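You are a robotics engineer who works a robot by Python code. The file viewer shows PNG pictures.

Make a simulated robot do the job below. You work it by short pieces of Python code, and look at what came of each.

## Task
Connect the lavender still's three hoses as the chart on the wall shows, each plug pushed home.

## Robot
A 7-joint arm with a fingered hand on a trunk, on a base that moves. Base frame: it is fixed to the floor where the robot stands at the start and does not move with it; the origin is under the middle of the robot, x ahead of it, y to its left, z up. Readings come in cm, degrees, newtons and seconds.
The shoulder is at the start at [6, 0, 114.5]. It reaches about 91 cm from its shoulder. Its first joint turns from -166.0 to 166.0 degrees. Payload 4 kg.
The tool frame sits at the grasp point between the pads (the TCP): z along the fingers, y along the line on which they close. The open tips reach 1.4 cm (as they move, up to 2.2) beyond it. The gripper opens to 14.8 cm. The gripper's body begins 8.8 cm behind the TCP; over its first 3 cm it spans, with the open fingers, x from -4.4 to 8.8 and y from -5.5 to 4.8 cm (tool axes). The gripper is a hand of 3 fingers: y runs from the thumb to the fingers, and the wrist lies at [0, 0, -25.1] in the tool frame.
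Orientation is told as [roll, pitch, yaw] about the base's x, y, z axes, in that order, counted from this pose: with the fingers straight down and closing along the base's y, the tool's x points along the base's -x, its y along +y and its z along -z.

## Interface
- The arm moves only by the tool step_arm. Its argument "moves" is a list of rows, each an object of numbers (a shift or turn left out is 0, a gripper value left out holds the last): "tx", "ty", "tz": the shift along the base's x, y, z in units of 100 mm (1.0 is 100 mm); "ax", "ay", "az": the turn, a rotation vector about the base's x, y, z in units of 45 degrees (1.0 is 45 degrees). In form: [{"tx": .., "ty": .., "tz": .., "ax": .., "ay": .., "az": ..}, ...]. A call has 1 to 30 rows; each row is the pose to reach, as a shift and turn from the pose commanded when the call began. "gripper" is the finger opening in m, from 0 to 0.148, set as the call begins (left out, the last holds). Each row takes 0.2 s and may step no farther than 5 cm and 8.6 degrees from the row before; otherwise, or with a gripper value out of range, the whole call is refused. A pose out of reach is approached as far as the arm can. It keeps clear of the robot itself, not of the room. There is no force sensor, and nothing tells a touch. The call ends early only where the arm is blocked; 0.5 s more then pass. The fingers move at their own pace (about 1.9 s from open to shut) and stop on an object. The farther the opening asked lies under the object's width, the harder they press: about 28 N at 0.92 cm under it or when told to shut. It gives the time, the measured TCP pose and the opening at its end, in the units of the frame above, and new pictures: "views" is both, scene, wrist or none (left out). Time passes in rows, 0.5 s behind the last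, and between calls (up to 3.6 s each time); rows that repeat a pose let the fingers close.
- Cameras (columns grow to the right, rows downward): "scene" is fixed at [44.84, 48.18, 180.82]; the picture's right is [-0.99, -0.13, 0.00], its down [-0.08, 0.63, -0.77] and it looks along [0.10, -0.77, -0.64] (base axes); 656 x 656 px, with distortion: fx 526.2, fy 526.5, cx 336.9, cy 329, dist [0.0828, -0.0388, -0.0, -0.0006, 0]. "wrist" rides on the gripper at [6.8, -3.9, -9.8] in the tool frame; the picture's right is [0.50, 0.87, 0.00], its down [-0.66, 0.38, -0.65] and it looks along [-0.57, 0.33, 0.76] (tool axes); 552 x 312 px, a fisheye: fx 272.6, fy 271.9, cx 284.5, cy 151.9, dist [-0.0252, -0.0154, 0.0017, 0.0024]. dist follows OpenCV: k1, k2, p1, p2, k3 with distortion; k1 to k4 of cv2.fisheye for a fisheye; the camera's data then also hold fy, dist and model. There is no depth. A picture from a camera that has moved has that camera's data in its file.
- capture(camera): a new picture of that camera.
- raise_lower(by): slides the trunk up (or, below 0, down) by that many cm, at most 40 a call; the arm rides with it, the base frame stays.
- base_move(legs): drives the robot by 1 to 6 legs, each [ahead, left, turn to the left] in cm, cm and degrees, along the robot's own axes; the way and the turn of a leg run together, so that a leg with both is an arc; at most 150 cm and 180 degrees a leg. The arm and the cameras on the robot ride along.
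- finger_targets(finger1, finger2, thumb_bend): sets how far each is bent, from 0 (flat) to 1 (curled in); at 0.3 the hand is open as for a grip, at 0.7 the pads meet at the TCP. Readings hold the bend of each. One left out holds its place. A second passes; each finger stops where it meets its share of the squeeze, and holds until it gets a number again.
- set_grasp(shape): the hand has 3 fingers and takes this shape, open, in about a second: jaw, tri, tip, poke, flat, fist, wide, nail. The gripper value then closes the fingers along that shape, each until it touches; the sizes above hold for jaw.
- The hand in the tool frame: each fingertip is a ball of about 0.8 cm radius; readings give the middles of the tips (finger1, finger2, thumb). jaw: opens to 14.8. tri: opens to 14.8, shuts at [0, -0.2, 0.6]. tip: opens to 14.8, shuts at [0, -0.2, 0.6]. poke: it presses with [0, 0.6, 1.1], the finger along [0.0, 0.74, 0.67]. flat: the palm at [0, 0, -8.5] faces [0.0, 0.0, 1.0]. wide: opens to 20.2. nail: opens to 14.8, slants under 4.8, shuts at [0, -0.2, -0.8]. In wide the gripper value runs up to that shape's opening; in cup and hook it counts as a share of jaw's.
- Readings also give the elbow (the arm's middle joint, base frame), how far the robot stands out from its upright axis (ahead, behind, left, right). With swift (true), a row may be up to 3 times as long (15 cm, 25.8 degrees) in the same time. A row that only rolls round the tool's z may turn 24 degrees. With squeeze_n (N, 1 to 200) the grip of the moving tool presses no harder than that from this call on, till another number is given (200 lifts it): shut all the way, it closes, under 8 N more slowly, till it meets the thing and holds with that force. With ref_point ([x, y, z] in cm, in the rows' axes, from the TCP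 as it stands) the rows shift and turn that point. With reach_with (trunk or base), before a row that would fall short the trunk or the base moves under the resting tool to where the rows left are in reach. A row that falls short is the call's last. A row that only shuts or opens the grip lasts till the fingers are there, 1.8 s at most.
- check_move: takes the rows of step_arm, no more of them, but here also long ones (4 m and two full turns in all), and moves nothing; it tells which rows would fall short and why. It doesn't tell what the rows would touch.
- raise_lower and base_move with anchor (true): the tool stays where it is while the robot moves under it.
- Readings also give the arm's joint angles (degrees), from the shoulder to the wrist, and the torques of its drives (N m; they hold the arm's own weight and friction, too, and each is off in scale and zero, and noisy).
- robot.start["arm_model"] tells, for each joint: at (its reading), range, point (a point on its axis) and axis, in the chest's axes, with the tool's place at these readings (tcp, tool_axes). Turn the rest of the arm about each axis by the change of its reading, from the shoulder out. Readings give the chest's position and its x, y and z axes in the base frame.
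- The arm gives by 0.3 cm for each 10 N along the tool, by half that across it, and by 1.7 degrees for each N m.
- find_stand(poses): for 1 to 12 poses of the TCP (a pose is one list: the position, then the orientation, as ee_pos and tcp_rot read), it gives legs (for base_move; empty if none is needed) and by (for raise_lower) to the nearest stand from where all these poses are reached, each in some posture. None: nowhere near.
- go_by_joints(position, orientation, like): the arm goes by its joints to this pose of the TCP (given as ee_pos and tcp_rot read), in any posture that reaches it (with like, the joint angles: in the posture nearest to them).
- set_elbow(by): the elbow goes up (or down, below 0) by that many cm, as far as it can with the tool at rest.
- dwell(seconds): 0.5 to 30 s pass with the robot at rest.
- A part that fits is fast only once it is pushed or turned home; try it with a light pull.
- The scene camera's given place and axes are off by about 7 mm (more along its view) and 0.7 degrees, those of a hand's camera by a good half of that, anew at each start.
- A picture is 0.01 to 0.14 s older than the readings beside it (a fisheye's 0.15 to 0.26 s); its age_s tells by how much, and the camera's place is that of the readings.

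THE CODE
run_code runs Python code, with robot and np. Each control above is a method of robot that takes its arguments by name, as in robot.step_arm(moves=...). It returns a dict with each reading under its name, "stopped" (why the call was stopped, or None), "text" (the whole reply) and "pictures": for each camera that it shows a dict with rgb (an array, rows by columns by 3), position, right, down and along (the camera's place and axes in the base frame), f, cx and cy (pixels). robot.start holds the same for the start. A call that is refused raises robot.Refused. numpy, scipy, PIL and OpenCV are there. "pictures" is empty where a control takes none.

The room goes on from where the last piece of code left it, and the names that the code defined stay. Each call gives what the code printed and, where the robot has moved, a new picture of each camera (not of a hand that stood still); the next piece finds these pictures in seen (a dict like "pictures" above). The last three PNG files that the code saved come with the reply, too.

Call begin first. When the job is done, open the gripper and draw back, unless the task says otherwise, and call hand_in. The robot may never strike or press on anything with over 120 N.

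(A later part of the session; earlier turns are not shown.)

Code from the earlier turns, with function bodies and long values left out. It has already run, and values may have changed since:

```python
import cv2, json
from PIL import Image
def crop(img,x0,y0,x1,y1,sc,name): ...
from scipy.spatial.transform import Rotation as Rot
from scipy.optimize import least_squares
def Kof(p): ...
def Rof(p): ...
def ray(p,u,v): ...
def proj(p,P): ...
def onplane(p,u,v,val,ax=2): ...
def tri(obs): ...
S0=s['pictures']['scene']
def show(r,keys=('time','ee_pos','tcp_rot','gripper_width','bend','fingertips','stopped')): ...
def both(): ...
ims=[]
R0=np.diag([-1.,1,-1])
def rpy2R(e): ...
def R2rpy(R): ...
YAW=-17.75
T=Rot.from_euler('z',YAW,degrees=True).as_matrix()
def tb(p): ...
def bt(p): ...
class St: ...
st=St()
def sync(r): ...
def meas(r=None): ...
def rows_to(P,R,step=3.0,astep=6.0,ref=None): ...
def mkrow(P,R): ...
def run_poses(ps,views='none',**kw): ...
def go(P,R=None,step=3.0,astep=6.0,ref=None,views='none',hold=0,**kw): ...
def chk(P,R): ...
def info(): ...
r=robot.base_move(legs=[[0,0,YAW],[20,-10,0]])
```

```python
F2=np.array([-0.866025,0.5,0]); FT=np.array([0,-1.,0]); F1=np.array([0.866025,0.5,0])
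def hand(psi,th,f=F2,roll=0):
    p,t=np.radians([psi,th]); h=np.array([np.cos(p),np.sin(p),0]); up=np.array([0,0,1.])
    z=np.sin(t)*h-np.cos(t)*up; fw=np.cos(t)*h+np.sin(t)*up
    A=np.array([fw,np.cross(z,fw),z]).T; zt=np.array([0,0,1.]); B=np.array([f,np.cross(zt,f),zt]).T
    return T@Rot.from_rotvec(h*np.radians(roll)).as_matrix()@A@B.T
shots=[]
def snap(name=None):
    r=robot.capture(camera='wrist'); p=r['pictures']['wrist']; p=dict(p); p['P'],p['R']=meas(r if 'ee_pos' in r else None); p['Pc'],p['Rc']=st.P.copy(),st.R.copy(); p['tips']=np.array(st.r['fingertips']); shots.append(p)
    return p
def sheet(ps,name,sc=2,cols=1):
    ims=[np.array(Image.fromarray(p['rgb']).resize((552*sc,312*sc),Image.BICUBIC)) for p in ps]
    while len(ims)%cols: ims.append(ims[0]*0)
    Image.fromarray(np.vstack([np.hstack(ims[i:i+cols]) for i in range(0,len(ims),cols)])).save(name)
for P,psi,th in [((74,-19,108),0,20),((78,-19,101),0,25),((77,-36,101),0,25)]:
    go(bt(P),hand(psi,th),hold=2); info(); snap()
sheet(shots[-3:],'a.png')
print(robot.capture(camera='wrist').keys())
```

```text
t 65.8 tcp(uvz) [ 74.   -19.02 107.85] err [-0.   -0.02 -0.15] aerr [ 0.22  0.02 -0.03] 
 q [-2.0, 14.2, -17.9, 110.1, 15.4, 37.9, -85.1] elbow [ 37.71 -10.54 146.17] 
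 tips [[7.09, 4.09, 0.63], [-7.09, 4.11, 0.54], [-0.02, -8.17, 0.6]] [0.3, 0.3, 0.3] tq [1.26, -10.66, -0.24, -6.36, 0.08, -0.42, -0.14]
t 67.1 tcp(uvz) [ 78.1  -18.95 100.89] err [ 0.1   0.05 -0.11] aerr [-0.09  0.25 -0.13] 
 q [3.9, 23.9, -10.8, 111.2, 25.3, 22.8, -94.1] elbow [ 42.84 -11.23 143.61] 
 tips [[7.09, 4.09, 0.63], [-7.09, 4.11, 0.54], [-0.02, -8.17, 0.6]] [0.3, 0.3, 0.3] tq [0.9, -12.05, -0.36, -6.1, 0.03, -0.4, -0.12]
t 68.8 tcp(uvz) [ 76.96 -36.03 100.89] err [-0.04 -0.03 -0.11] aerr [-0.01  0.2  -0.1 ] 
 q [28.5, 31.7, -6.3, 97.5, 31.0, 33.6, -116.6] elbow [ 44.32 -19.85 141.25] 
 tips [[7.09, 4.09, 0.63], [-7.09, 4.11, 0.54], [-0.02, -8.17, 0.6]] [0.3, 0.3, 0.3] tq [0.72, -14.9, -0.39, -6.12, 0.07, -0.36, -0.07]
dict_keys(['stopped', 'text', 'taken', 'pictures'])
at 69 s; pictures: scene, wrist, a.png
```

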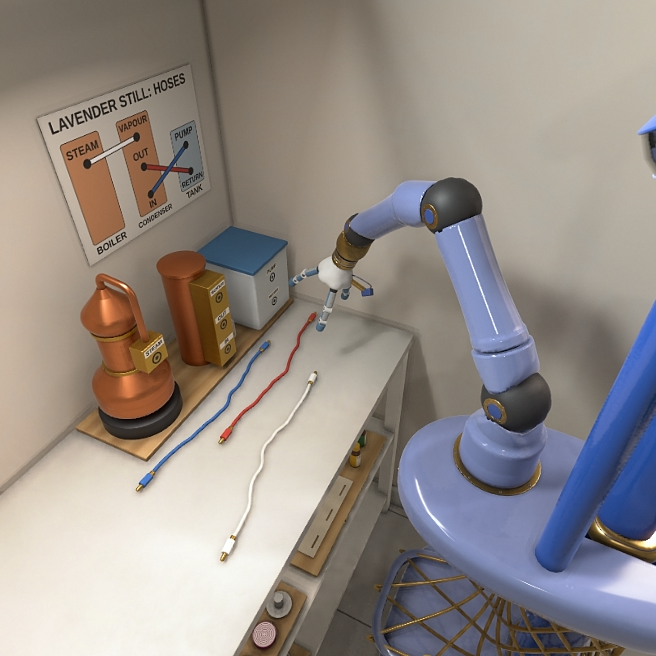

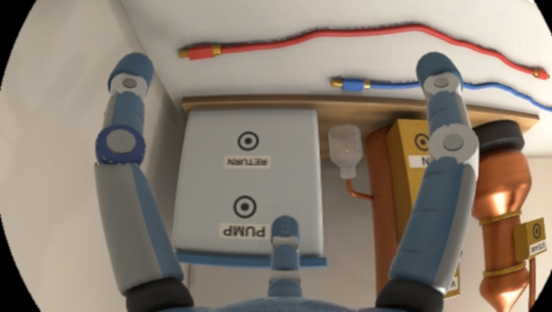

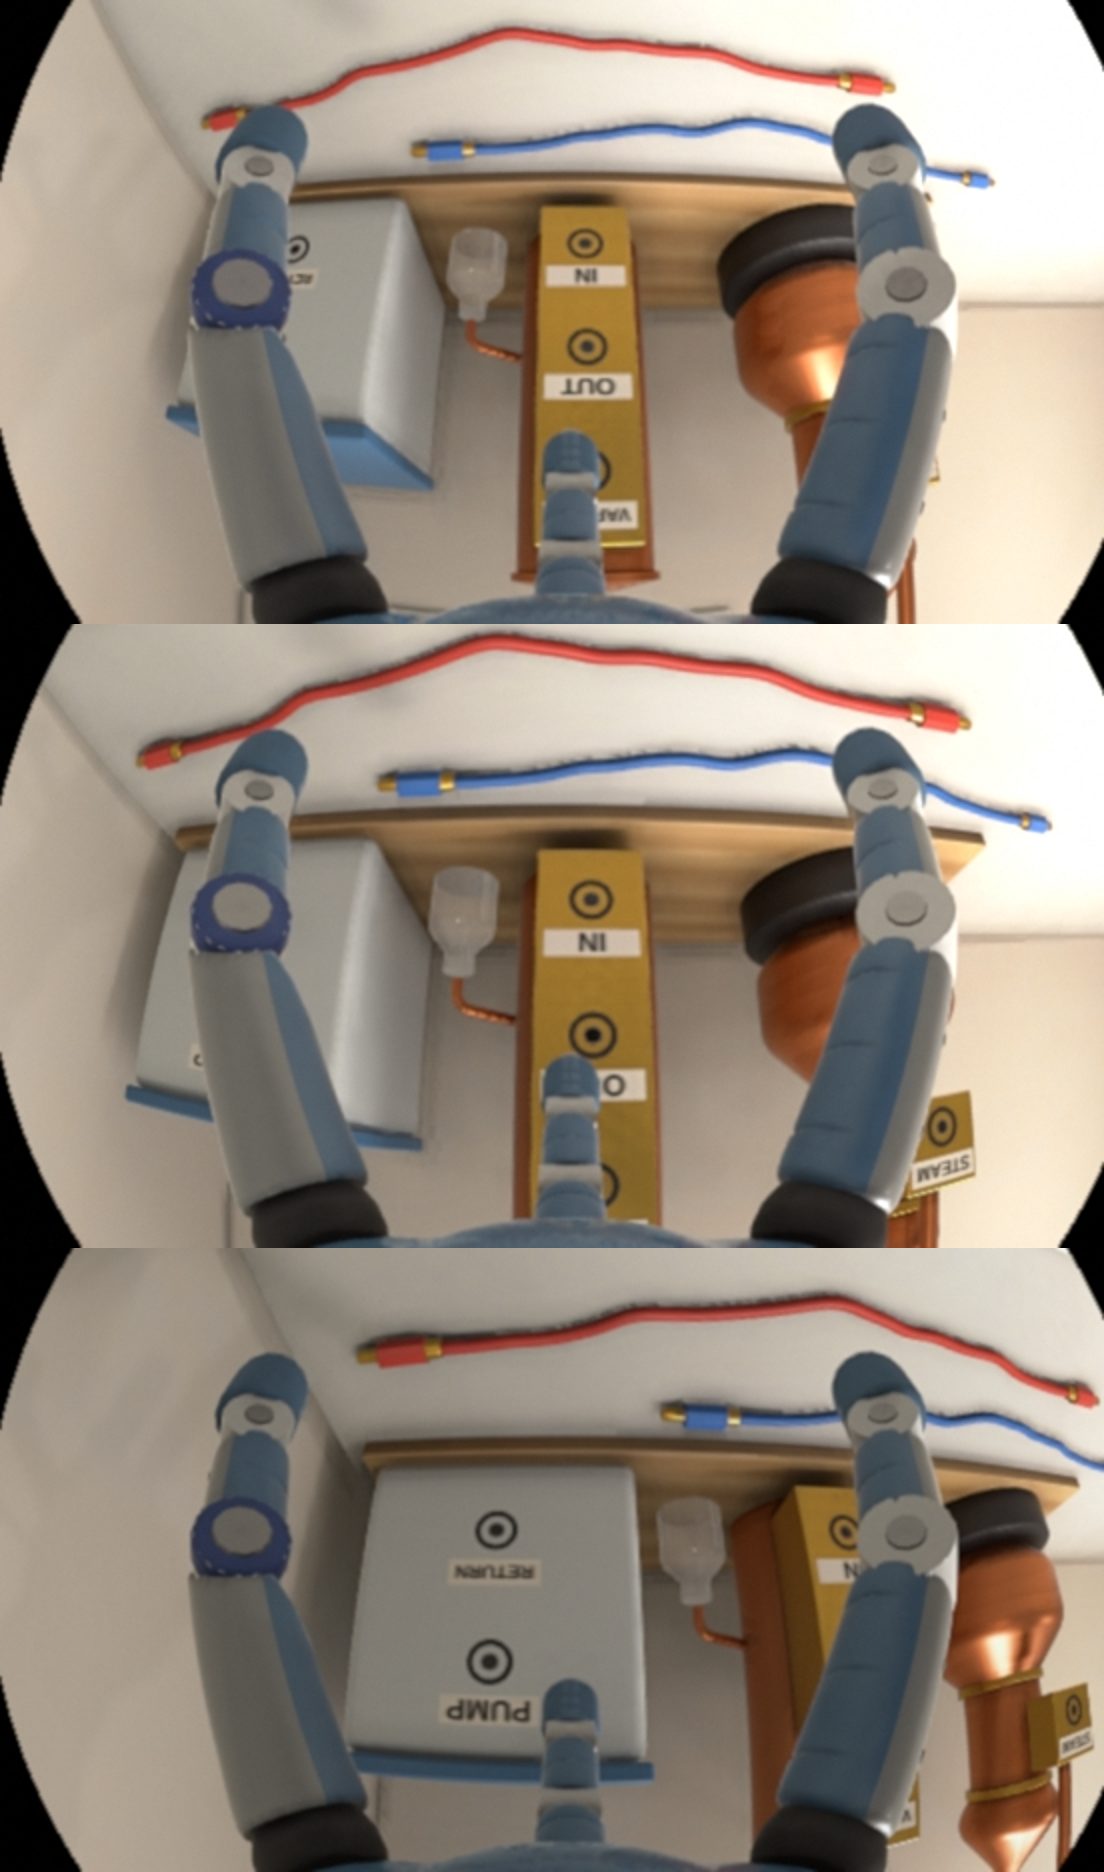

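```python
a,b,c=shots[-3:]
for n,obs in dict(IN=[(a,292.3,121.5),(b,295.5,137.5),(c,422,142)],OUT=[(a,293.5,173),(b,296,205.5)],RET=[(c,248,141),(a,147,124)],STEAM=[(b,470.5,251),(c,536.5,231)],
    bl=[(a,222.5,75),(b,209,79.5),(c,353,84)],rl=[(a,434,42),(b,472,47),(c,543,74)],rr=[(a,111,60),(b,78.5,66.5),(c,200.5,52)]).items():
    P,e=tri(obs); print(n,tb(P),e)
print(tb(tri([(c,244.5,207),(S0,272.3,277.3)])[0]))
for p in (a,b,c): print(p['R'].T@(p['position']-p['P']), p['Rc'].T@(p['position']-p['Pc']), np.round(p['R'].T@Rof(p),4).T.ravel(),p['age_s'])
```

```text
IN [ 94.87 -17.93  92.13] [0.06, 0.06, 0.06]
OUT [ 94.71 -17.97 100.25] [0.01, 0.01]
RET [ 94.49 -40.35  92.3 ] [0.01, 0.01]
STEAM [ 94.43   3.03 107.18] [0.05, 0.05]
bl [ 90.57 -27.95  86.7 ] [0.09, 0.03, 0.08]
rl [82.5  1.2 86.9] [0.12, 0.15, 0.19]
rr [ 84.97 -44.71  86.84] [0.12, 0.07, 0.11]
[ 94.04 -40.49 100.68]
[  6.57  -3.96 -10.  ] [ 6.59 -4.02 -9.86] [ 0.5   0.87  0.   -0.65  0.38 -0.65 -0.57  0.33  0.76] 0.179
[  6.62  -4.07 -10.05] [ 6.58 -3.96 -9.95] [ 0.5   0.87 -0.   -0.66  0.38 -0.65 -0.56  0.33  0.76] 0.157
[ 6.65 -3.86 -9.95] [ 6.68 -3.9  -9.9 ] [ 0.5   0.86  0.   -0.65  0.38 -0.65 -0.57  0.33  0.76] 0.184
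at 69 s; pictures: none, as the robot has not moved
```

```python
def fdir(a):
    a=np.radians(150+a); return np.array([np.cos(a),np.sin(a),0])
views=[((82,-38,99),0,35,0),((80,-36,98),0,35,50),((80,-36,98),0,35,-50),((81,-20,98),0,35,-50),((82,-18,98),0,35,0),((81,-18,100),0,35,60),
       ((81,-18,110),0,35,60),((82,-18,112),0,35,0),((81,-14,111),-10,35,-55),((80,0,111),0,35,-55),((82,3,111),0,35,0),((81,3,111),0,35,60),((78,-8,112),0,45,10)]
for P,psi,th,a in views:
    go(bt(P),hand(psi,th,fdir(a)),hold=2); snap(); print(st.r['joint angles'])
sheet(shots[-13:],'a.png',sc=1,cols=3)
```

```text
[38.6, 38.5, 5.7, 93.8, 41.8, 23.7, -130.3]
[53.2, 38.7, 26.0, 101.0, 15.1, 14.6, -159.9]
[40.7, 36.3, 8.9, 101.2, 47.6, 19.1, -87.1]
[24.3, 29.3, 11.8, 114.5, 51.3, 4.1, -76.0]
[20.7, 30.0, 11.3, 113.3, 26.1, 3.0, -98.1]
[26.3, 26.9, 17.4, 114.9, -5.4, 4.9, -128.2]
[29.1, 16.7, 20.5, 109.0, 1.2, 20.7, -132.3]
[16.8, 16.0, 6.3, 104.8, 11.1, 25.3, -79.7]
[-14.8, 14.9, -20.0, 109.4, 2.1, 21.8, 0.5]
[-31.1, 14.8, -20.1, 109.5, -7.1, 22.5, 13.9]
[-25.1, 18.3, -9.8, 103.5, -15.7, 25.6, -30.9]
[-13.4, 16.7, 4.3, 105.7, -25.3, 26.0, -83.2]
[-7.6, 5.8, -5.3, 124.3, -12.4, 4.9, -55.5]
at 99 s; pictures: scene, wrist, a.png
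```

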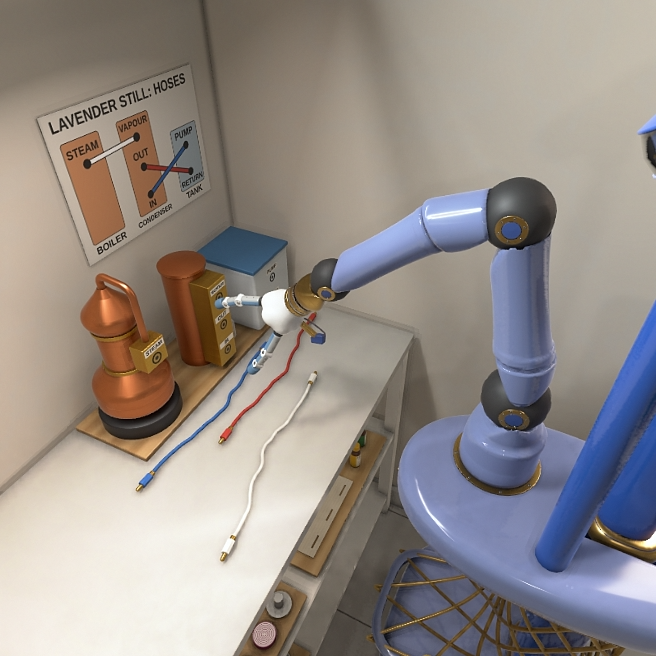

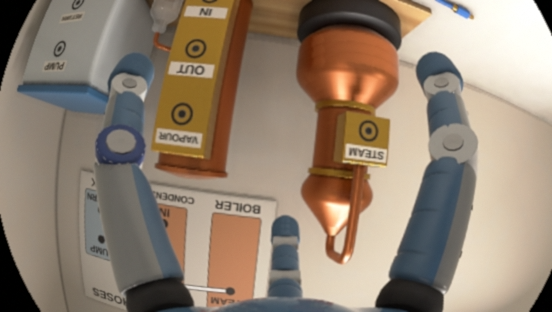

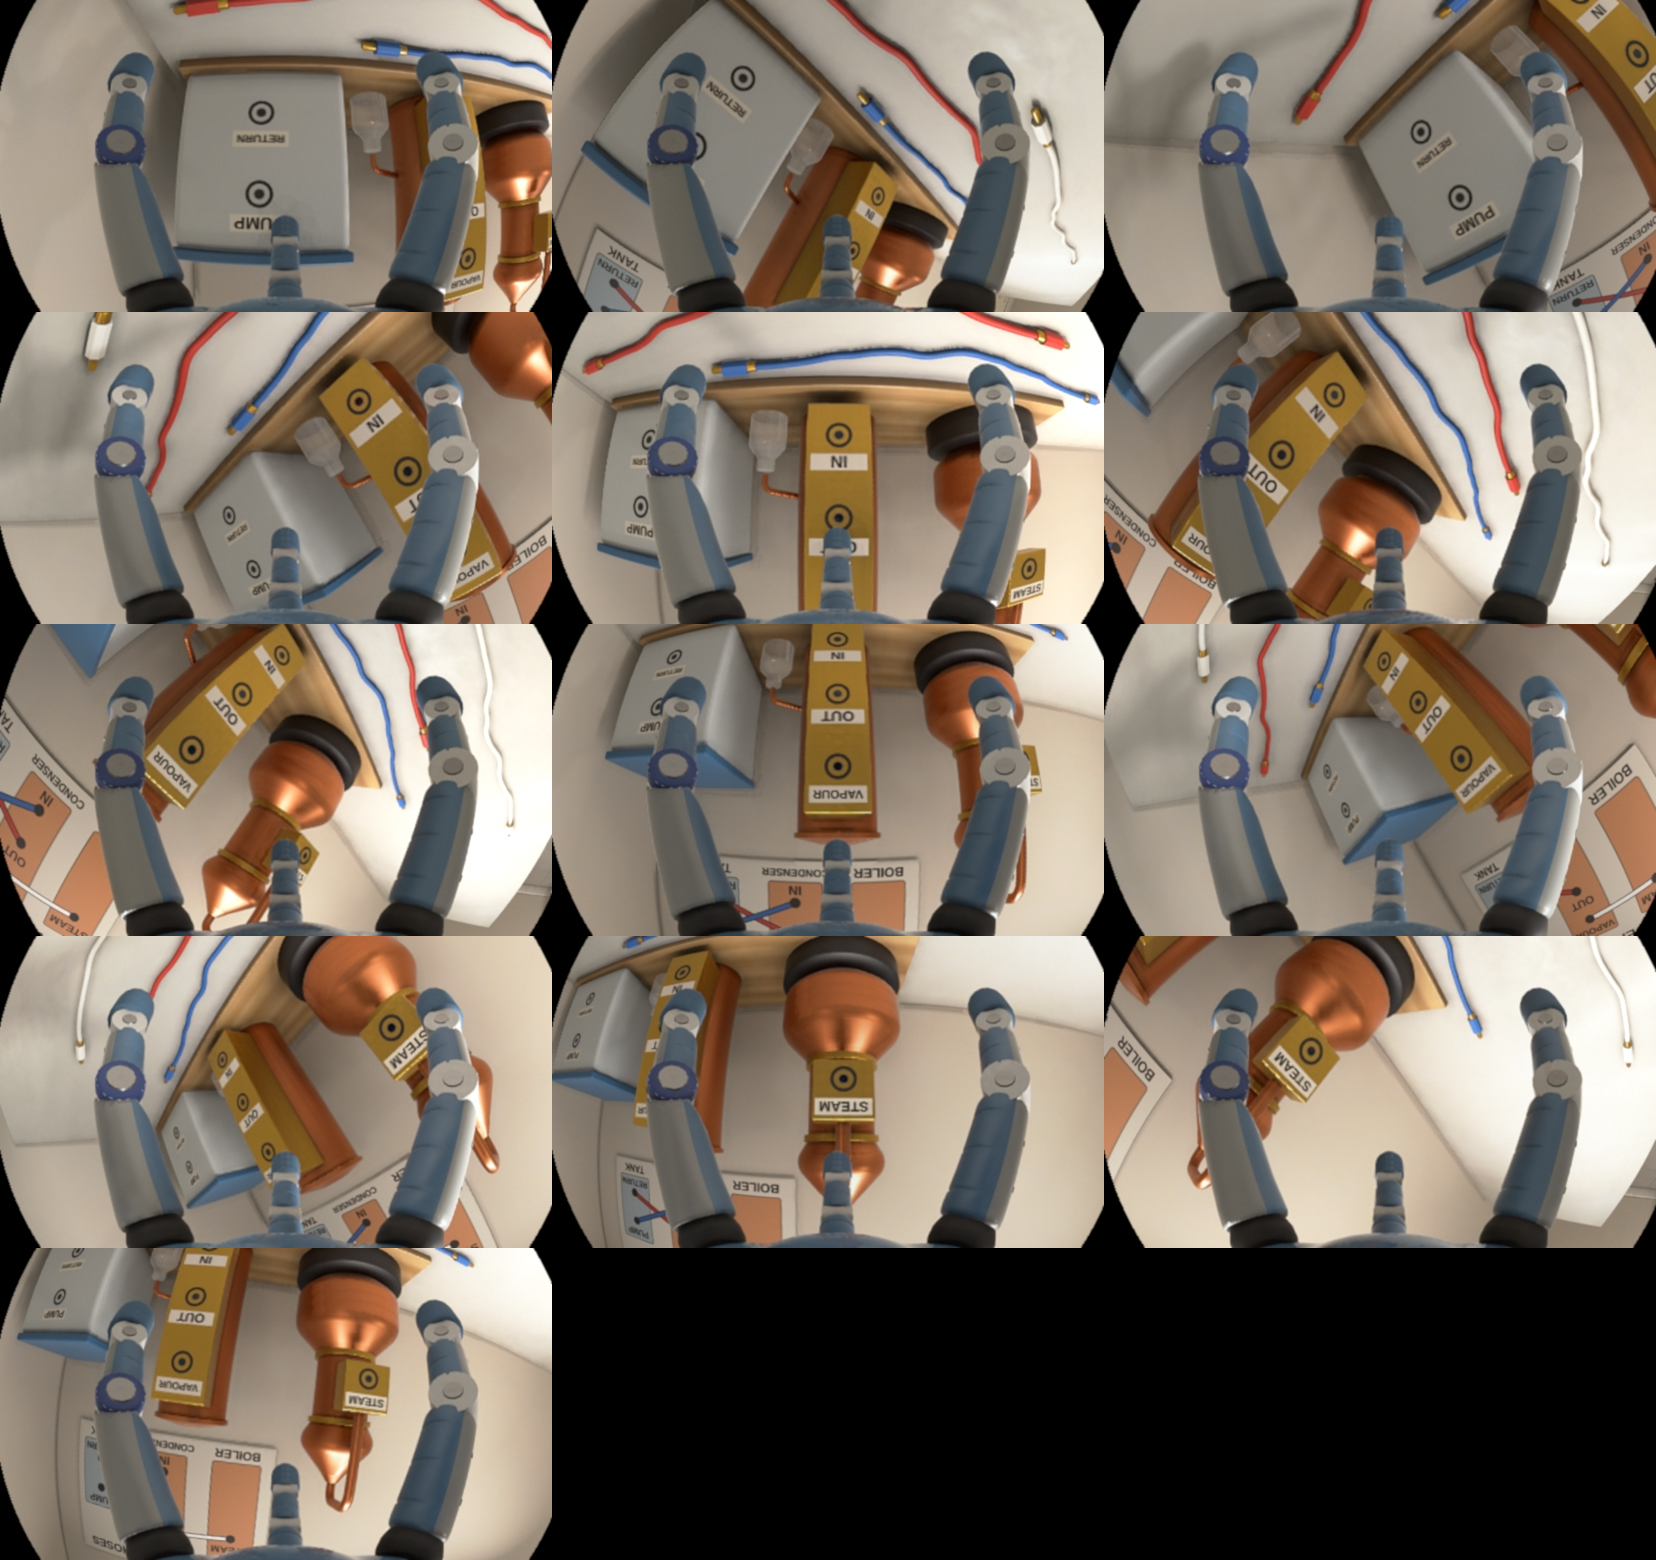

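```python
SOC=dict(IN=[94.8,-17.95,92.15],OUT=[94.75,-17.95,100.2],VAP=[94.7,-17.95,108.2],RET=[94.5,-40.35,92.3],PUMP=[94.5,-40.35,100.3],STEAM=[94.5,3.03,107.2])
def rectify(p,C,e1,e2,half=2.5,res=0.05,half2=None):
    half2=half2 or half
    g=np.arange(-half,half+1e-6,res); g2=np.arange(-half2,half2+1e-6,res); A,B=np.meshgrid(g,g2)
    X=np.array(C)+A[...,None]*np.array(e1)+B[...,None]*np.array(e2)
    uv=proj(p,bt(X.reshape(-1,3))).reshape(A.shape+(2,)).astype(np.float32)
    return cv2.remap(p['rgb'],uv[...,0],uv[...,1],cv2.INTER_CUBIC),uv
g=np.arange(-1.7,1.701,0.05); A,B=np.meshgrid(g,g); RR=np.hypot(A,B)
TM=cv2.GaussianBlur(((RR>0.95)&(RR<1.3)).astype(np.float32),(0,0),1.5); MK=((RR>0.6)&(RR<1.7)).astype(np.float32)
def ring(p,C):
    im,uv=rectify(p,C,[0,-1,0],[0,0,-1],2.7)
    gr=-im.astype(np.float32).mean(2)
    m=cv2.matchTemplate(gr,TM,cv2.TM_CCOEFF_NORMED,mask=MK); m=np.nan_to_num(m,nan=0,posinf=0,neginf=0)
    j,i=np.unravel_index(m.argmax(),m.shape); sc=m.max()
    if not(0<i<m.shape[1]-1 and 0<j<m.shape[0]-1): return None,0,im
    di=0.5*(m[j,i-1]-m[j,i+1])/(m[j,i-1]-2*m[j,i]+m[j,i+1]); dj=0.5*(m[j-1,i]-m[j+1,i])/(m[j-1,i]-2*m[j,i]+m[j+1,i])
    c=(m.shape[0]-1)/2; X=np.array(C)+np.array([0,-(i+di-c),-(j+dj-c)])*0.05
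    return X,sc,im
obs=[];tiles=[]
for k,p in enumerate(shots):
    for n,C in SOC.items():
        uv=proj(p,bt(C))
        if not(12<uv[0]<540 and 12<uv[1]<300): continue
        X,sc,im=ring(p,C)
        if sc>0.75:
            obs.append((k,n,proj(p,bt(X)),sc)); im=im.copy(); cv2.putText(im,f'{k}{n} {sc:.2f}',(0,10),0,0.35,(255,0,0)); tiles.append(im)
while len(tiles)%10: tiles.append(tiles[0]*0)
Image.fromarray(np.vstack([np.hstack(tiles[i:i+10]) for i in range(0,len(tiles),10)])).save('a.png')
print(len(obs))
loc=np.array([p['R'].T@(p['position']-p['P']) for p in shots]); print(loc.mean(0),loc.std(0))
loc=np.array([p['Rc'].T@(p['position']-p['Pc']) for p in shots]); print(loc.mean(0),loc.std(0))
print(np.array([tb(p['P']-p['Pc']) for p in shots]).T)
```

```text
51
[ 6.68 -3.92 -9.92] [0.09 0.08 0.08]
[ 6.69 -3.96 -9.84] [0.08 0.07 0.07]
[[-0.    0.1  -0.04 -0.04  0.16  0.15  0.06 -0.02 -0.07  0.    0.09 -0.13  0.06 -0.05  0.01 -0.05]
 [-0.02  0.05 -0.03 -0.2  -0.05 -0.08 -0.02 -0.1  -0.12 -0.03 -0.01  0.02 -0.07 -0.04 -0.03  0.03]
 [-0.15 -0.11 -0.11 -0.01 -0.07 -0.07  0.07 -0.02 -0.14 -0.16 -0.1  -0.02 -0.14 -0.12 -0.14 -0.08]]
at 99 s; pictures: a.png
```

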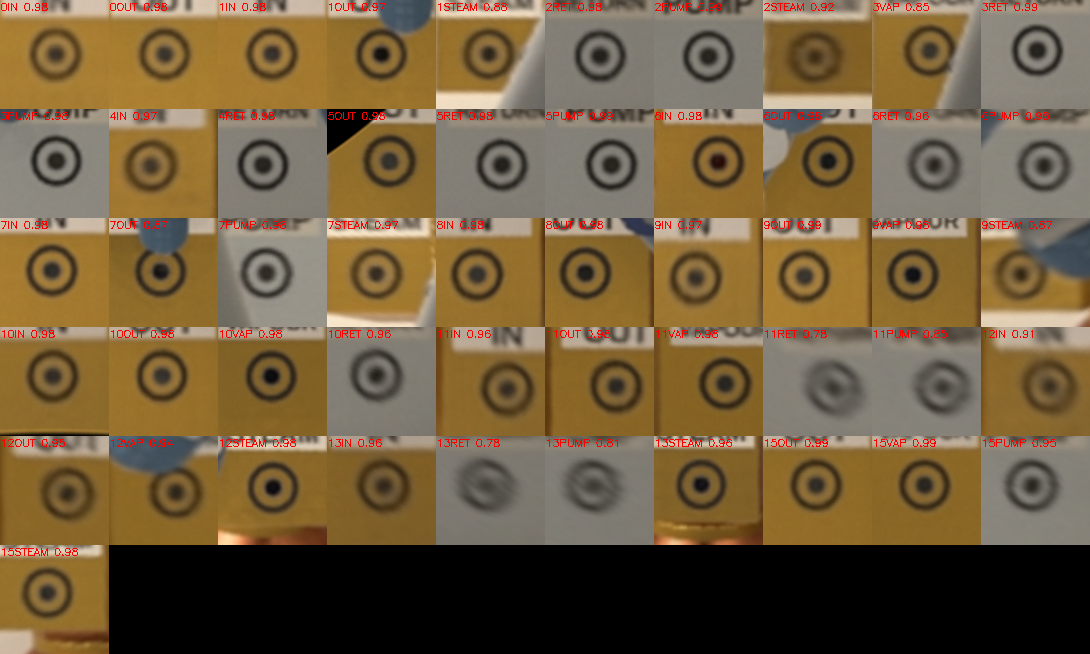

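```python
names=list(SOC)
RcT=Rot.from_matrix(np.array([p['R'].T@Rof(p) for p in shots])).mean().as_matrix(); PcT=np.array([p['R'].T@(p['position']-p['P']) for p in shots]).mean(0)
def campose(p,x,src):
    if src=='cam': Rc=Rof(p); Pc=np.array(p['position'])
    elif src=='meas': Rc=p['R']@RcT; Pc=p['P']+p['R']@PcT
    else: Rc=p['Rc']@RcT; Pc=p['Pc']+p['Rc']@PcT
    Pn=Pc+Rc@x[:3]; Rn=Rc@Rot.from_rotvec(x[3:6]).as_matrix()
    q=dict(p); q.update(position=Pn,right=Rn[:,0],down=Rn[:,1],along=Rn[:,2]); return q
good=[o for o in obs if o[3]>0.945]
for src in ['cam','meas','cmd']:
    def res(x):
        cp=[campose(p,x,src) for p in shots[:16]]
        return np.concatenate([proj(cp[k],bt(x[6+3*names.index(n):9+3*names.index(n)]))-uv for k,n,uv,sc in good])
    x0=np.concatenate([np.zeros(6)]+[SOC[n] for n in names]); so=least_squares(res,x0)
    cov=np.linalg.inv(so.jac.T@so.jac)*np.mean(so.fun**2)
    print(src,'rms',np.sqrt(np.mean(so.fun**2)),'d',so.x[:3],np.degrees(so.x[3:6]),'sd',np.sqrt(np.diag(cov))[:9], 'cam in tool',PcT+RcT@so.x[:3]); print(so.x[6:].reshape(-1,3))
    globals()['fit_'+src]=so.x
```

```text
cam rms 0.45572429101046047 d [-0.06 -0.36 -0.77] [-0.29  0.06  0.07] sd [0.06 0.1  0.09 0.   0.   0.   0.08 0.02 0.11] cam in tool [  7.32  -4.36 -10.27]
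[[ 94.07 -17.95  92.31]
 [ 93.97 -17.97 100.37]
 [ 93.93 -17.97 108.34]
 [ 94.02 -40.46  92.27]
 [ 94.04 -40.5  100.28]
 [ 94.1    3.45 107.31]]
meas rms 0.4287014241894579 d [-0.07 -0.31 -1.1 ] [-0.56  0.07  0.02] sd [0.05 0.09 0.08 0.   0.   0.   0.07 0.02 0.1 ] cam in tool [  7.47  -4.45 -10.54]
[[ 93.74 -17.95  92.59]
 [ 93.7  -17.96 100.56]
 [ 93.66 -18.   108.54]
 [ 93.74 -40.5   92.55]
 [ 93.82 -40.57 100.55]
 [ 93.74   3.48 107.57]]
cmd rms 0.4648425358282547 d [ 0.07 -0.75 -0.6 ] [-0.57 -0.1   0.16] sd [0.06 0.1  0.09 0.   0.   0.   0.08 0.02 0.11] cam in tool [ 7.55 -4.33 -9.88]
[[ 94.14 -17.84  92.09]
 [ 94.14 -17.91 100.09]
 [ 94.1  -17.95 108.1 ]
 [ 93.92 -40.33  92.09]
 [ 94.05 -40.41 100.04]
 [ 94.29   3.56 107.14]]
at 99 s; pictures: none, as the robot has not moved
```

```python
def toolpose(p,usecmd=True):
    R1=Rof(p)@RcT.T; P1=np.array(p['position'])-R1@PcT
    Ps=[P1,p['P']]; Rs=[R1,p['R']]
    if usecmd: Ps.append(p['Pc']+np.array([0,0,-0.08])); Rs.append(p['Rc'])
    return np.mean(Ps,0),Rot.from_matrix(np.array(Rs)).mean().as_matrix()
def mkcam(p,x,TP):
    P,R=TP; Rc=R@RcT; Pc=P+R@PcT
    Pn=Pc+Rc@x[:3]; Rn=Rc@Rot.from_rotvec(x[3:6]).as_matrix()
    q=dict(p); q.update(position=Pn,right=Rn[:,0],down=Rn[:,1],along=Rn[:,2],TP=P,TR=R); return q
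for uc in (False,True):
    TPs=[toolpose(p,uc) for p in shots[:16]]
    def res(x):
        cp=[mkcam(p,x,tp) for p,tp in zip(shots[:16],TPs)]
        return np.concatenate([proj(cp[k],bt(x[6+3*names.index(n):9+3*names.index(n)]))-uv for k,n,uv,sc in good])
    so=least_squares(res,x0)
    print(uc,'rms',np.sqrt(np.mean(so.fun**2)),'d',so.x[:3],np.degrees(so.x[3:6]),'cam in tool',PcT+RcT@so.x[:3]); print(so.x[6:].reshape(-1,3))
XC=so.x[:6].copy(); SOC={n:so.x[6+3*i:9+3*i].copy() for i,n in enumerate(names)}
def cal(p,uc=True): return mkcam(p,XC,toolpose(p,uc))
def caltool(p): return mkcam(p,XC,(np.zeros(3),np.eye(3)))
def draw_ball(im,q,C,rad,sc,col=(0,255,0),off=(0,0)):
    d=C-q['position']; d/=np.linalg.norm(d); e1=np.cross(d,[0.3,0.2,1]); e1/=np.linalg.norm(e1); e2=np.cross(d,e1)
    t=np.linspace(0,2*np.pi,40); uv=proj(q,C+rad*(np.outer(np.cos(t),e1)+np.outer(np.sin(t),e2)))
    cv2.polylines(im,[np.round(((uv-off)+0.5)*sc-0.5).astype(np.int32)],True,col,1,cv2.LINE_AA)
def big(p,sc=3): return np.array(Image.fromarray(p['rgb']).resize((p['rgb'].shape[1]*sc,p['rgb'].shape[0]*sc),Image.BICUBIC))
p=shots[14]; im=big(p)
for C in [[7.09,4.09,.6],[-7.09,4.09,.6],[0,-8.19,.6]]:
    draw_ball(im,caltool(p),np.array(C),0.8,3); draw_ball(im,mkcam(p,np.zeros(6),(np.zeros(3),np.eye(3))),np.array(C),0.8,3,(255,0,0))
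Image.fromarray(im).save('a.png')
```

```text
False rms 0.3044310419771656 d [-0.06 -0.34 -0.93] [-0.42  0.06  0.05] cam in tool [  7.4   -4.41 -10.4 ]
[[ 93.91 -17.95  92.45]
 [ 93.84 -17.96 100.47]
 [ 93.79 -17.98 108.44]
 [ 93.88 -40.48  92.41]
 [ 93.93 -40.53 100.41]
 [ 93.92   3.46 107.44]]
True rms 0.2660131493112801 d [-0.02 -0.48 -0.82] [-0.47  0.    0.09] cam in tool [  7.45  -4.38 -10.23]
[[ 93.99 -17.91  92.3 ]
 [ 93.94 -17.94 100.31]
 [ 93.9  -17.97 108.3 ]
 [ 93.9  -40.43  92.27]
 [ 93.97 -40.49 100.26]
 [ 94.05   3.5  107.31]]
at 99 s; pictures: a.png
```

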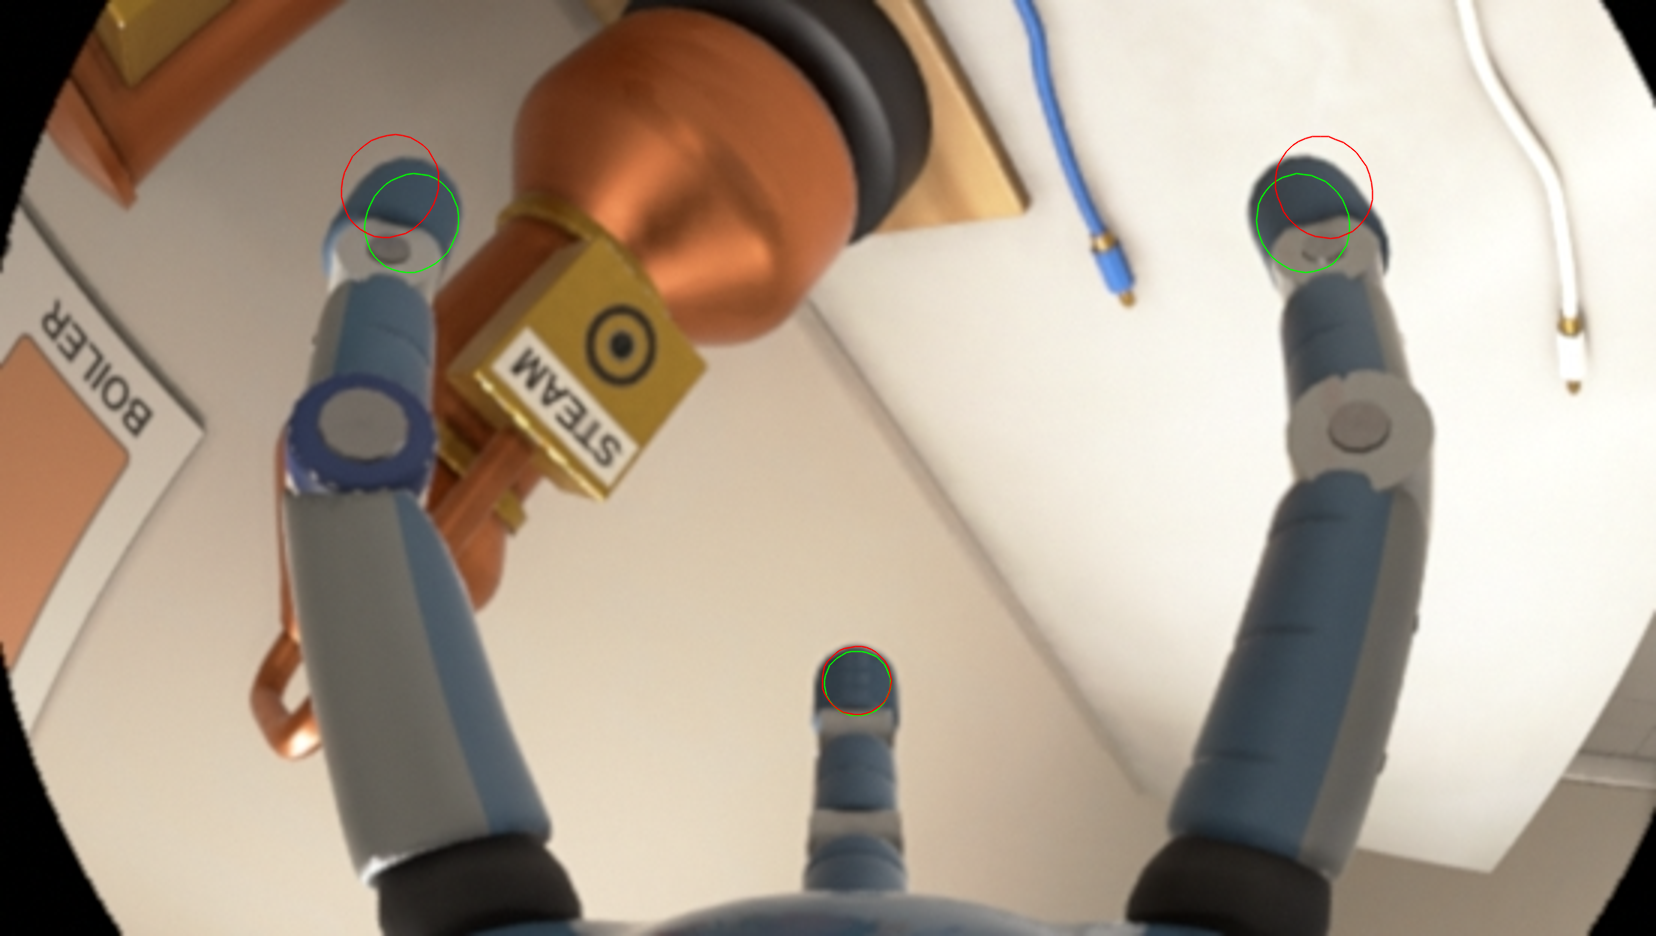

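```python
FB=np.array([0,1.,0])
ps=[]
for P,psi,th,f in [((76,0,100),20,5,F2),((79,1.5,91),0,-5,F2),((80,0,91),45,0,F2),((82,-1,91),90,0,F2)]:
    go(bt(P),hand(psi,th,f),hold=2); ps.append(snap()); print(st.r['joint angles'])
sheet(ps,'a.png',sc=2,cols=2)
```

```text
[-5.5, 31.3, 6.7, 95.7, -3.6, 48.4, -66.6]
[-10.0, 50.9, 2.0, 77.2, -0.5, 57.0, -48.3]
[-3.1, 49.0, 10.8, 81.6, -10.5, 50.3, -88.2]
[3.9, 53.3, 21.2, 75.6, -20.7, 55.0, -128.6]
at 107 s; pictures: scene, wrist
```

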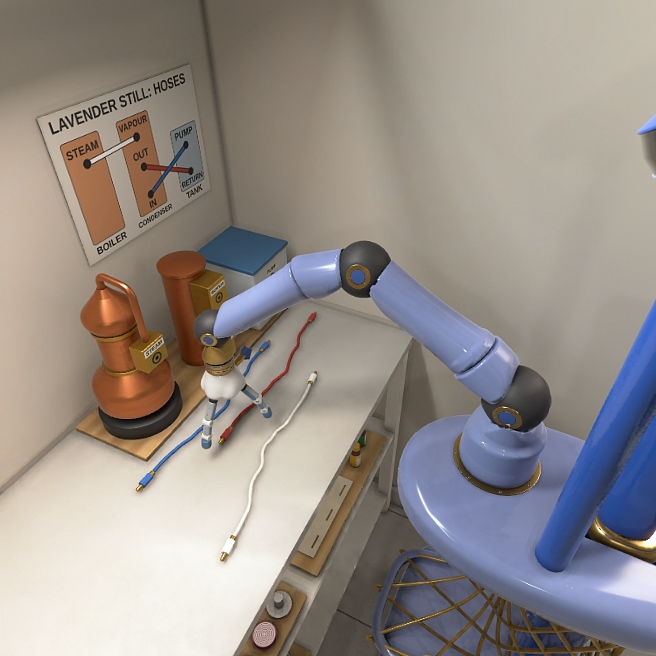

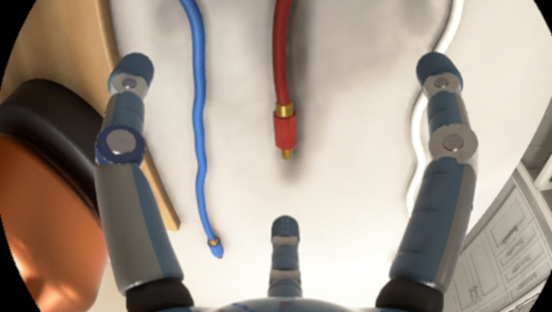

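```python
def zoom(p,c,half=45,sc=6):
    c=np.round(c).astype(int); im=cv2.copyMakeBorder(p['rgb'],200,200,200,200,cv2.BORDER_CONSTANT)
    sub=im[c[1]-half+200:c[1]+half+200,c[0]-half+200:c[0]+half+200]
    return np.array(Image.fromarray(sub).resize((2*half*sc,2*half*sc),Image.BICUBIC)),c-half
tl=[];tl2=[]
for p in ps[1:]:
    q=cal(p); z,o=zoom(q,proj(q,bt([82,1,86.8]))); tl.append(z); print(o)
    im,_=rectify(q,[82,1,86.9],[0,-1,0],[-1,0,0],4.5,1/60); im=im[:540,:540].copy()
    for i in range(0,540,60): im[:,i+30]=im[:,i+30]//2; im[i+30,:]=im[i+30,:]//2
    tl2.append(im)
Image.fromarray(np.vstack([np.hstack(tl),np.hstack(tl2)])).save('b.png')
```

```text
[234 104]
[230  86]
[241  85]
at 107 s; pictures: b.png
```

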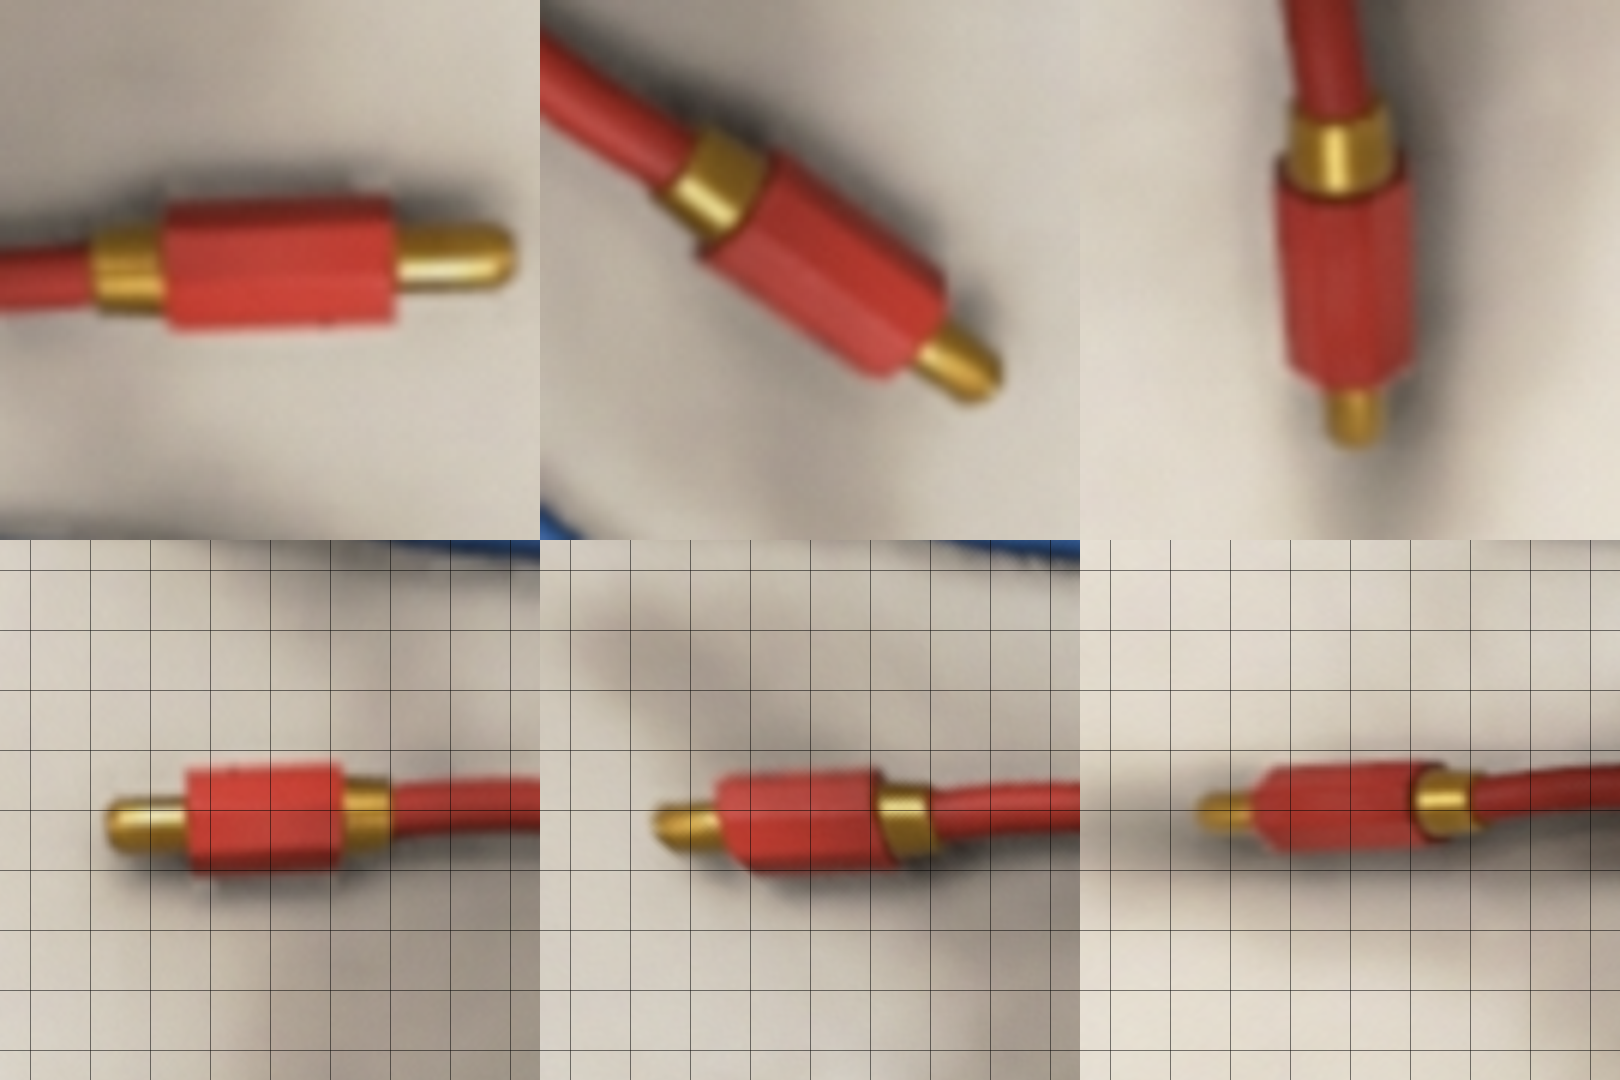

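```python
CT=np.array([0,0.87,0.6])
def fing(f1=None,f2=None,th=None,wait=0.0):
    kw={k:v for k,v in dict(finger1=f1,finger2=f2,thumb_bend=th).items() if v is not None}
    r=robot.finger_targets(**kw); st.r=r
    if wait: st.r=robot.dwell(seconds=wait)
    print('fing',st.r['bend'],st.r['fingertips'],st.r['stopped'])
def gop(C,R=None,**kw):
    R=st.R if R is None else R
    return go(bt(C)-R@CT,R,ref=CT,**kw)
def pinchpt(): return tb(st.P+st.R@CT)
# plug model: origin at shoulder, a = axis toward the nozzle
BL,BW,NL,NR,FL,FR=2.55,1.4,1.35,0.37,0.8,0.55
def plug_parts(S,a,upv=(0,0,1)):
    a=np.array(a,float); a/=np.linalg.norm(a); e1=np.cross(upv,a); e1/=np.linalg.norm(e1); e2=np.cross(a,e1)
    def circ(s,r,n=16,ph=0):
        t=np.arange(n)*2*np.pi/n+ph; return S+s*a+r*(np.outer(np.cos(t),e1)+np.outer(np.sin(t),e2))
    noz=np.vstack([circ(0,NR)]+[circ(NL-NR+NR*np.sin(k),NR*np.cos(k)) for k in np.linspace(0,1.5,5)])
    rb=BW/2/np.cos(np.pi/8)
    body=np.vstack([circ(0,rb,8,np.pi/8),circ(-BL,rb,8,np.pi/8)])
    fer=np.vstack([circ(-BL,FR),circ(-BL-FL,FR)])
    return noz,body,fer
def overlay(q,S,a,half=50,sc=6,extra=None,upv=(0,0,1),ctr=None):
    parts=plug_parts(np.array(S,float),a,upv); z,o=zoom(q,proj(q,np.array(S)-0.6*np.array(a)) if ctr is None else ctr,half,sc); z=z.copy()
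    for pt,col in zip(parts,[(0,255,0),(255,255,0),(0,255,255)]):
        uv=((proj(q,pt)-o+0.5)*sc-0.5); h=cv2.convexHull(np.round(uv*8).astype(np.int32)); cv2.polylines(z,[h],True,col,1,cv2.LINE_AA,3)
    if extra: extra(z,o,sc)
    return z
def hd(psi): return np.array([np.cos(np.radians(psi)),np.sin(np.radians(psi)),0])
S_=np.array([81.88,2.35,86.7]); psi_=93.5
Image.fromarray(np.hstack([overlay(cal(p),bt(S_),bt(hd(psi_)),40) for p in ps[1:]])).save('b.png')
go(bt([80,0,97]),hand(93.5,20,FB))
fing(0.5,0.5,1.0,1.0); fing(0.57,0.57)
gop(S_-1.6*hd(psi_)+[0,0,3],hand(psi_,20,FB),hold=2); info(); p=snap()
Image.fromarray(np.hstack([big(p,2),overlay(cal(p),bt(S_),bt(hd(psi_)),52)])).save('a.png')
```

```text
fing [0.5, 0.5, 1.0] [[3.9, 2.27, 0.59], [-3.96, 2.29, 0.53], [0.04, 2.73, -4.1]] None
fing [0.56, 0.56, 1.0] [[2.98, 1.74, 0.55], [-2.88, 1.71, 0.61], [0.01, 2.91, -3.94]] None
t 113.8 tcp(uvz) [82.12 -0.36 89.93] err [ 0.08 -0.09 -0.04] aerr [-0.2  -0.01  0.05] 
 q [11.8, 55.5, 20.8, 76.3, 3.7, 51.0, -95.3] elbow [ 55.48 -14.51 130.71] 
 tips [[2.98, 1.74, 0.55], [-2.88, 1.71, 0.61], [0.03, 3.01, -3.84]] [0.56, 0.56, 1.0] tq [0.97, -17.18, 2.65, -5.33, 0.22, -0.05, -0.09]
at 114 s; pictures: scene, wrist, b.png, a.png
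```

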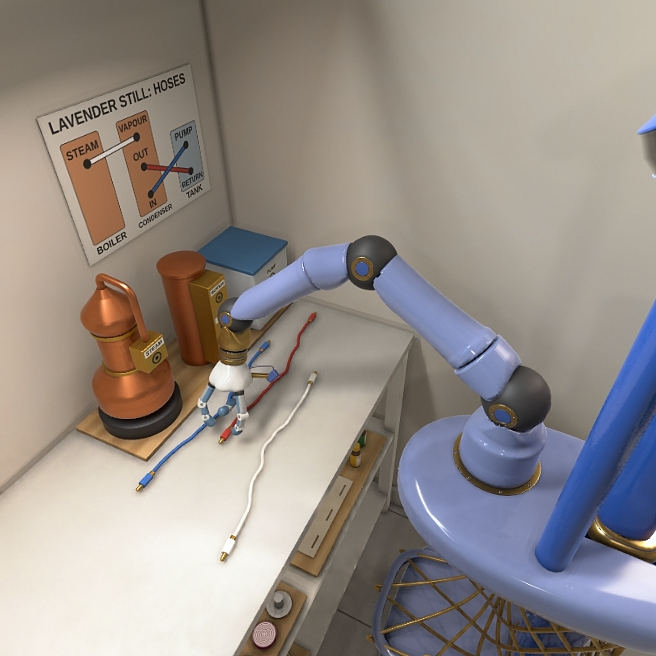

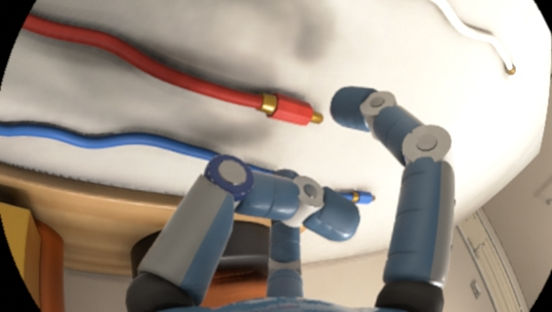

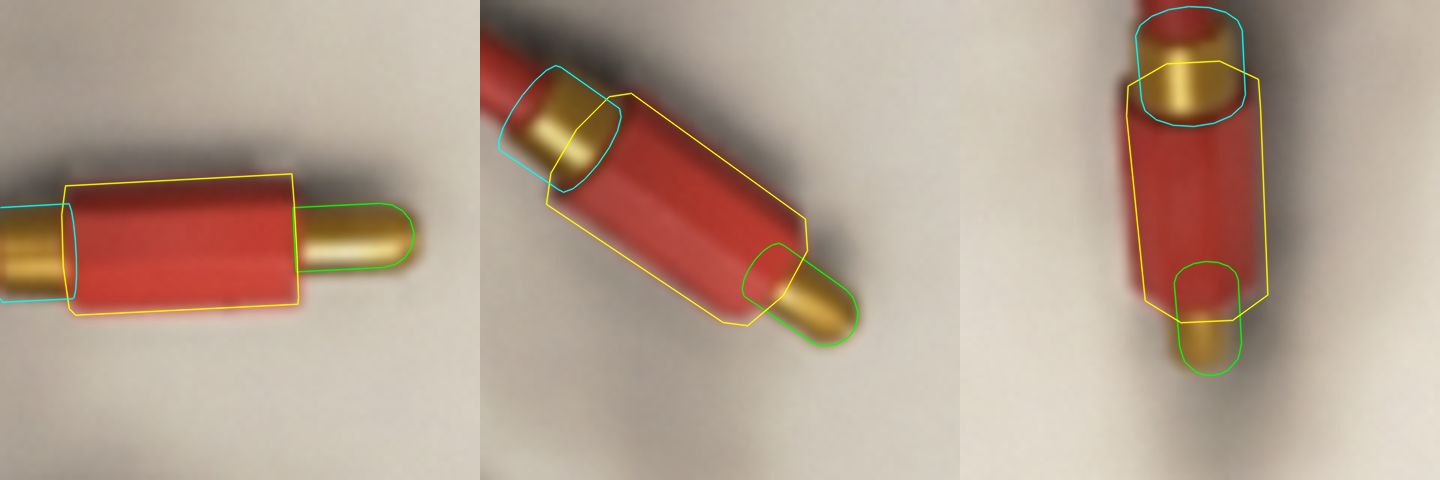

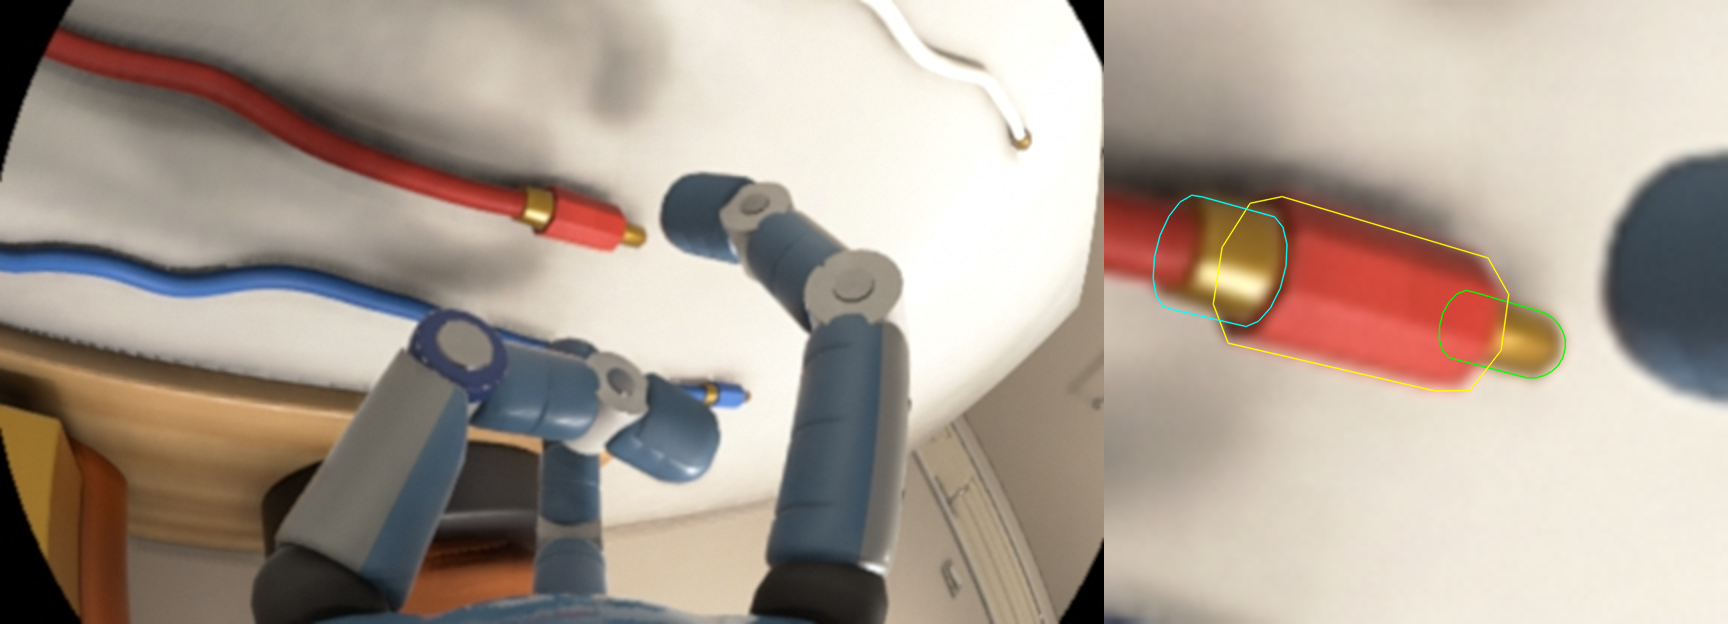

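```python
S_=np.array([81.92,2.35,86.7])
C=S_-1.55*hd(psi_); C[2]=86.9
gop(C,step=1.0,hold=1); info(); p1=snap()
fing(0.72,0.72,wait=0.5); info(); p2=snap()
gop(C+[0,0,3],step=0.7,hold=2); info(); p3=snap()
Image.fromarray(np.hstack([overlay(cal(p1),bt(S_),bt(hd(psi_)),48),overlay(cal(p2),bt(S_),bt(hd(psi_)),48),overlay(cal(p3),bt(S_+[0,0,3]),bt(hd(psi_)),48)])).save('a.png')
```

```text
t 115.0 tcp(uvz) [82.11 -0.36 87.09] err [ 0.03 -0.15 -0.08] aerr [ 0.02 -0.3  -0.05] 
 q [10.7, 58.2, 19.0, 75.8, 5.1, 48.7, -97.0] elbow [ 56.1  -13.96 129.36] 
 tips [[2.98, 1.74, 0.55], [-2.88, 1.71, 0.61], [-0.03, 2.87, -3.87]] [0.56, 0.56, 1.0] tq [0.97, -18.28, 2.6, -5.21, 0.18, -0.06, -0.05]
fing [0.65, 0.63, 1.0] [[1.3, 0.82, 0.89], [-1.59, 0.92, 0.87], [-0.03, 2.87, -3.87]] None
t 116.8 tcp(uvz) [82.13 -0.07 87.52] err [0.06 0.14 0.35] aerr [ 0.21 -0.09  0.05] 
 q [10.8, 58.0, 19.2, 75.6, 5.3, 49.1, -97.0] elbow [ 56.43 -14.21 129.05] 
 tips [[1.3, 0.82, 0.89], [-1.59, 0.92, 0.87], [-0.03, 2.87, -3.87]] [0.65, 0.63, 1.0] tq [1.72, -13.26, 0.14, -3.3, -0.73, -0.11, -0.1]
t 118.2 tcp(uvz) [82.16 -0.2  90.11] err [ 0.09  0.02 -0.06] aerr [-0.09 -0.21  0.05] 
 q [10.9, 55.0, 19.5, 76.3, 5.2, 51.2, -96.0] elbow [ 55.15 -13.88 131.22] 
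 tips [[1.2, 0.38, 1.01], [-1.39, 0.5, 0.89], [-0.03, 2.87, -3.87]] [0.66, 0.65, 1.0] tq [1.01, -17.28, 2.52, -5.87, 0.21, 0.05, -0.12]
at 118 s; pictures: scene, wrist, a.png
```

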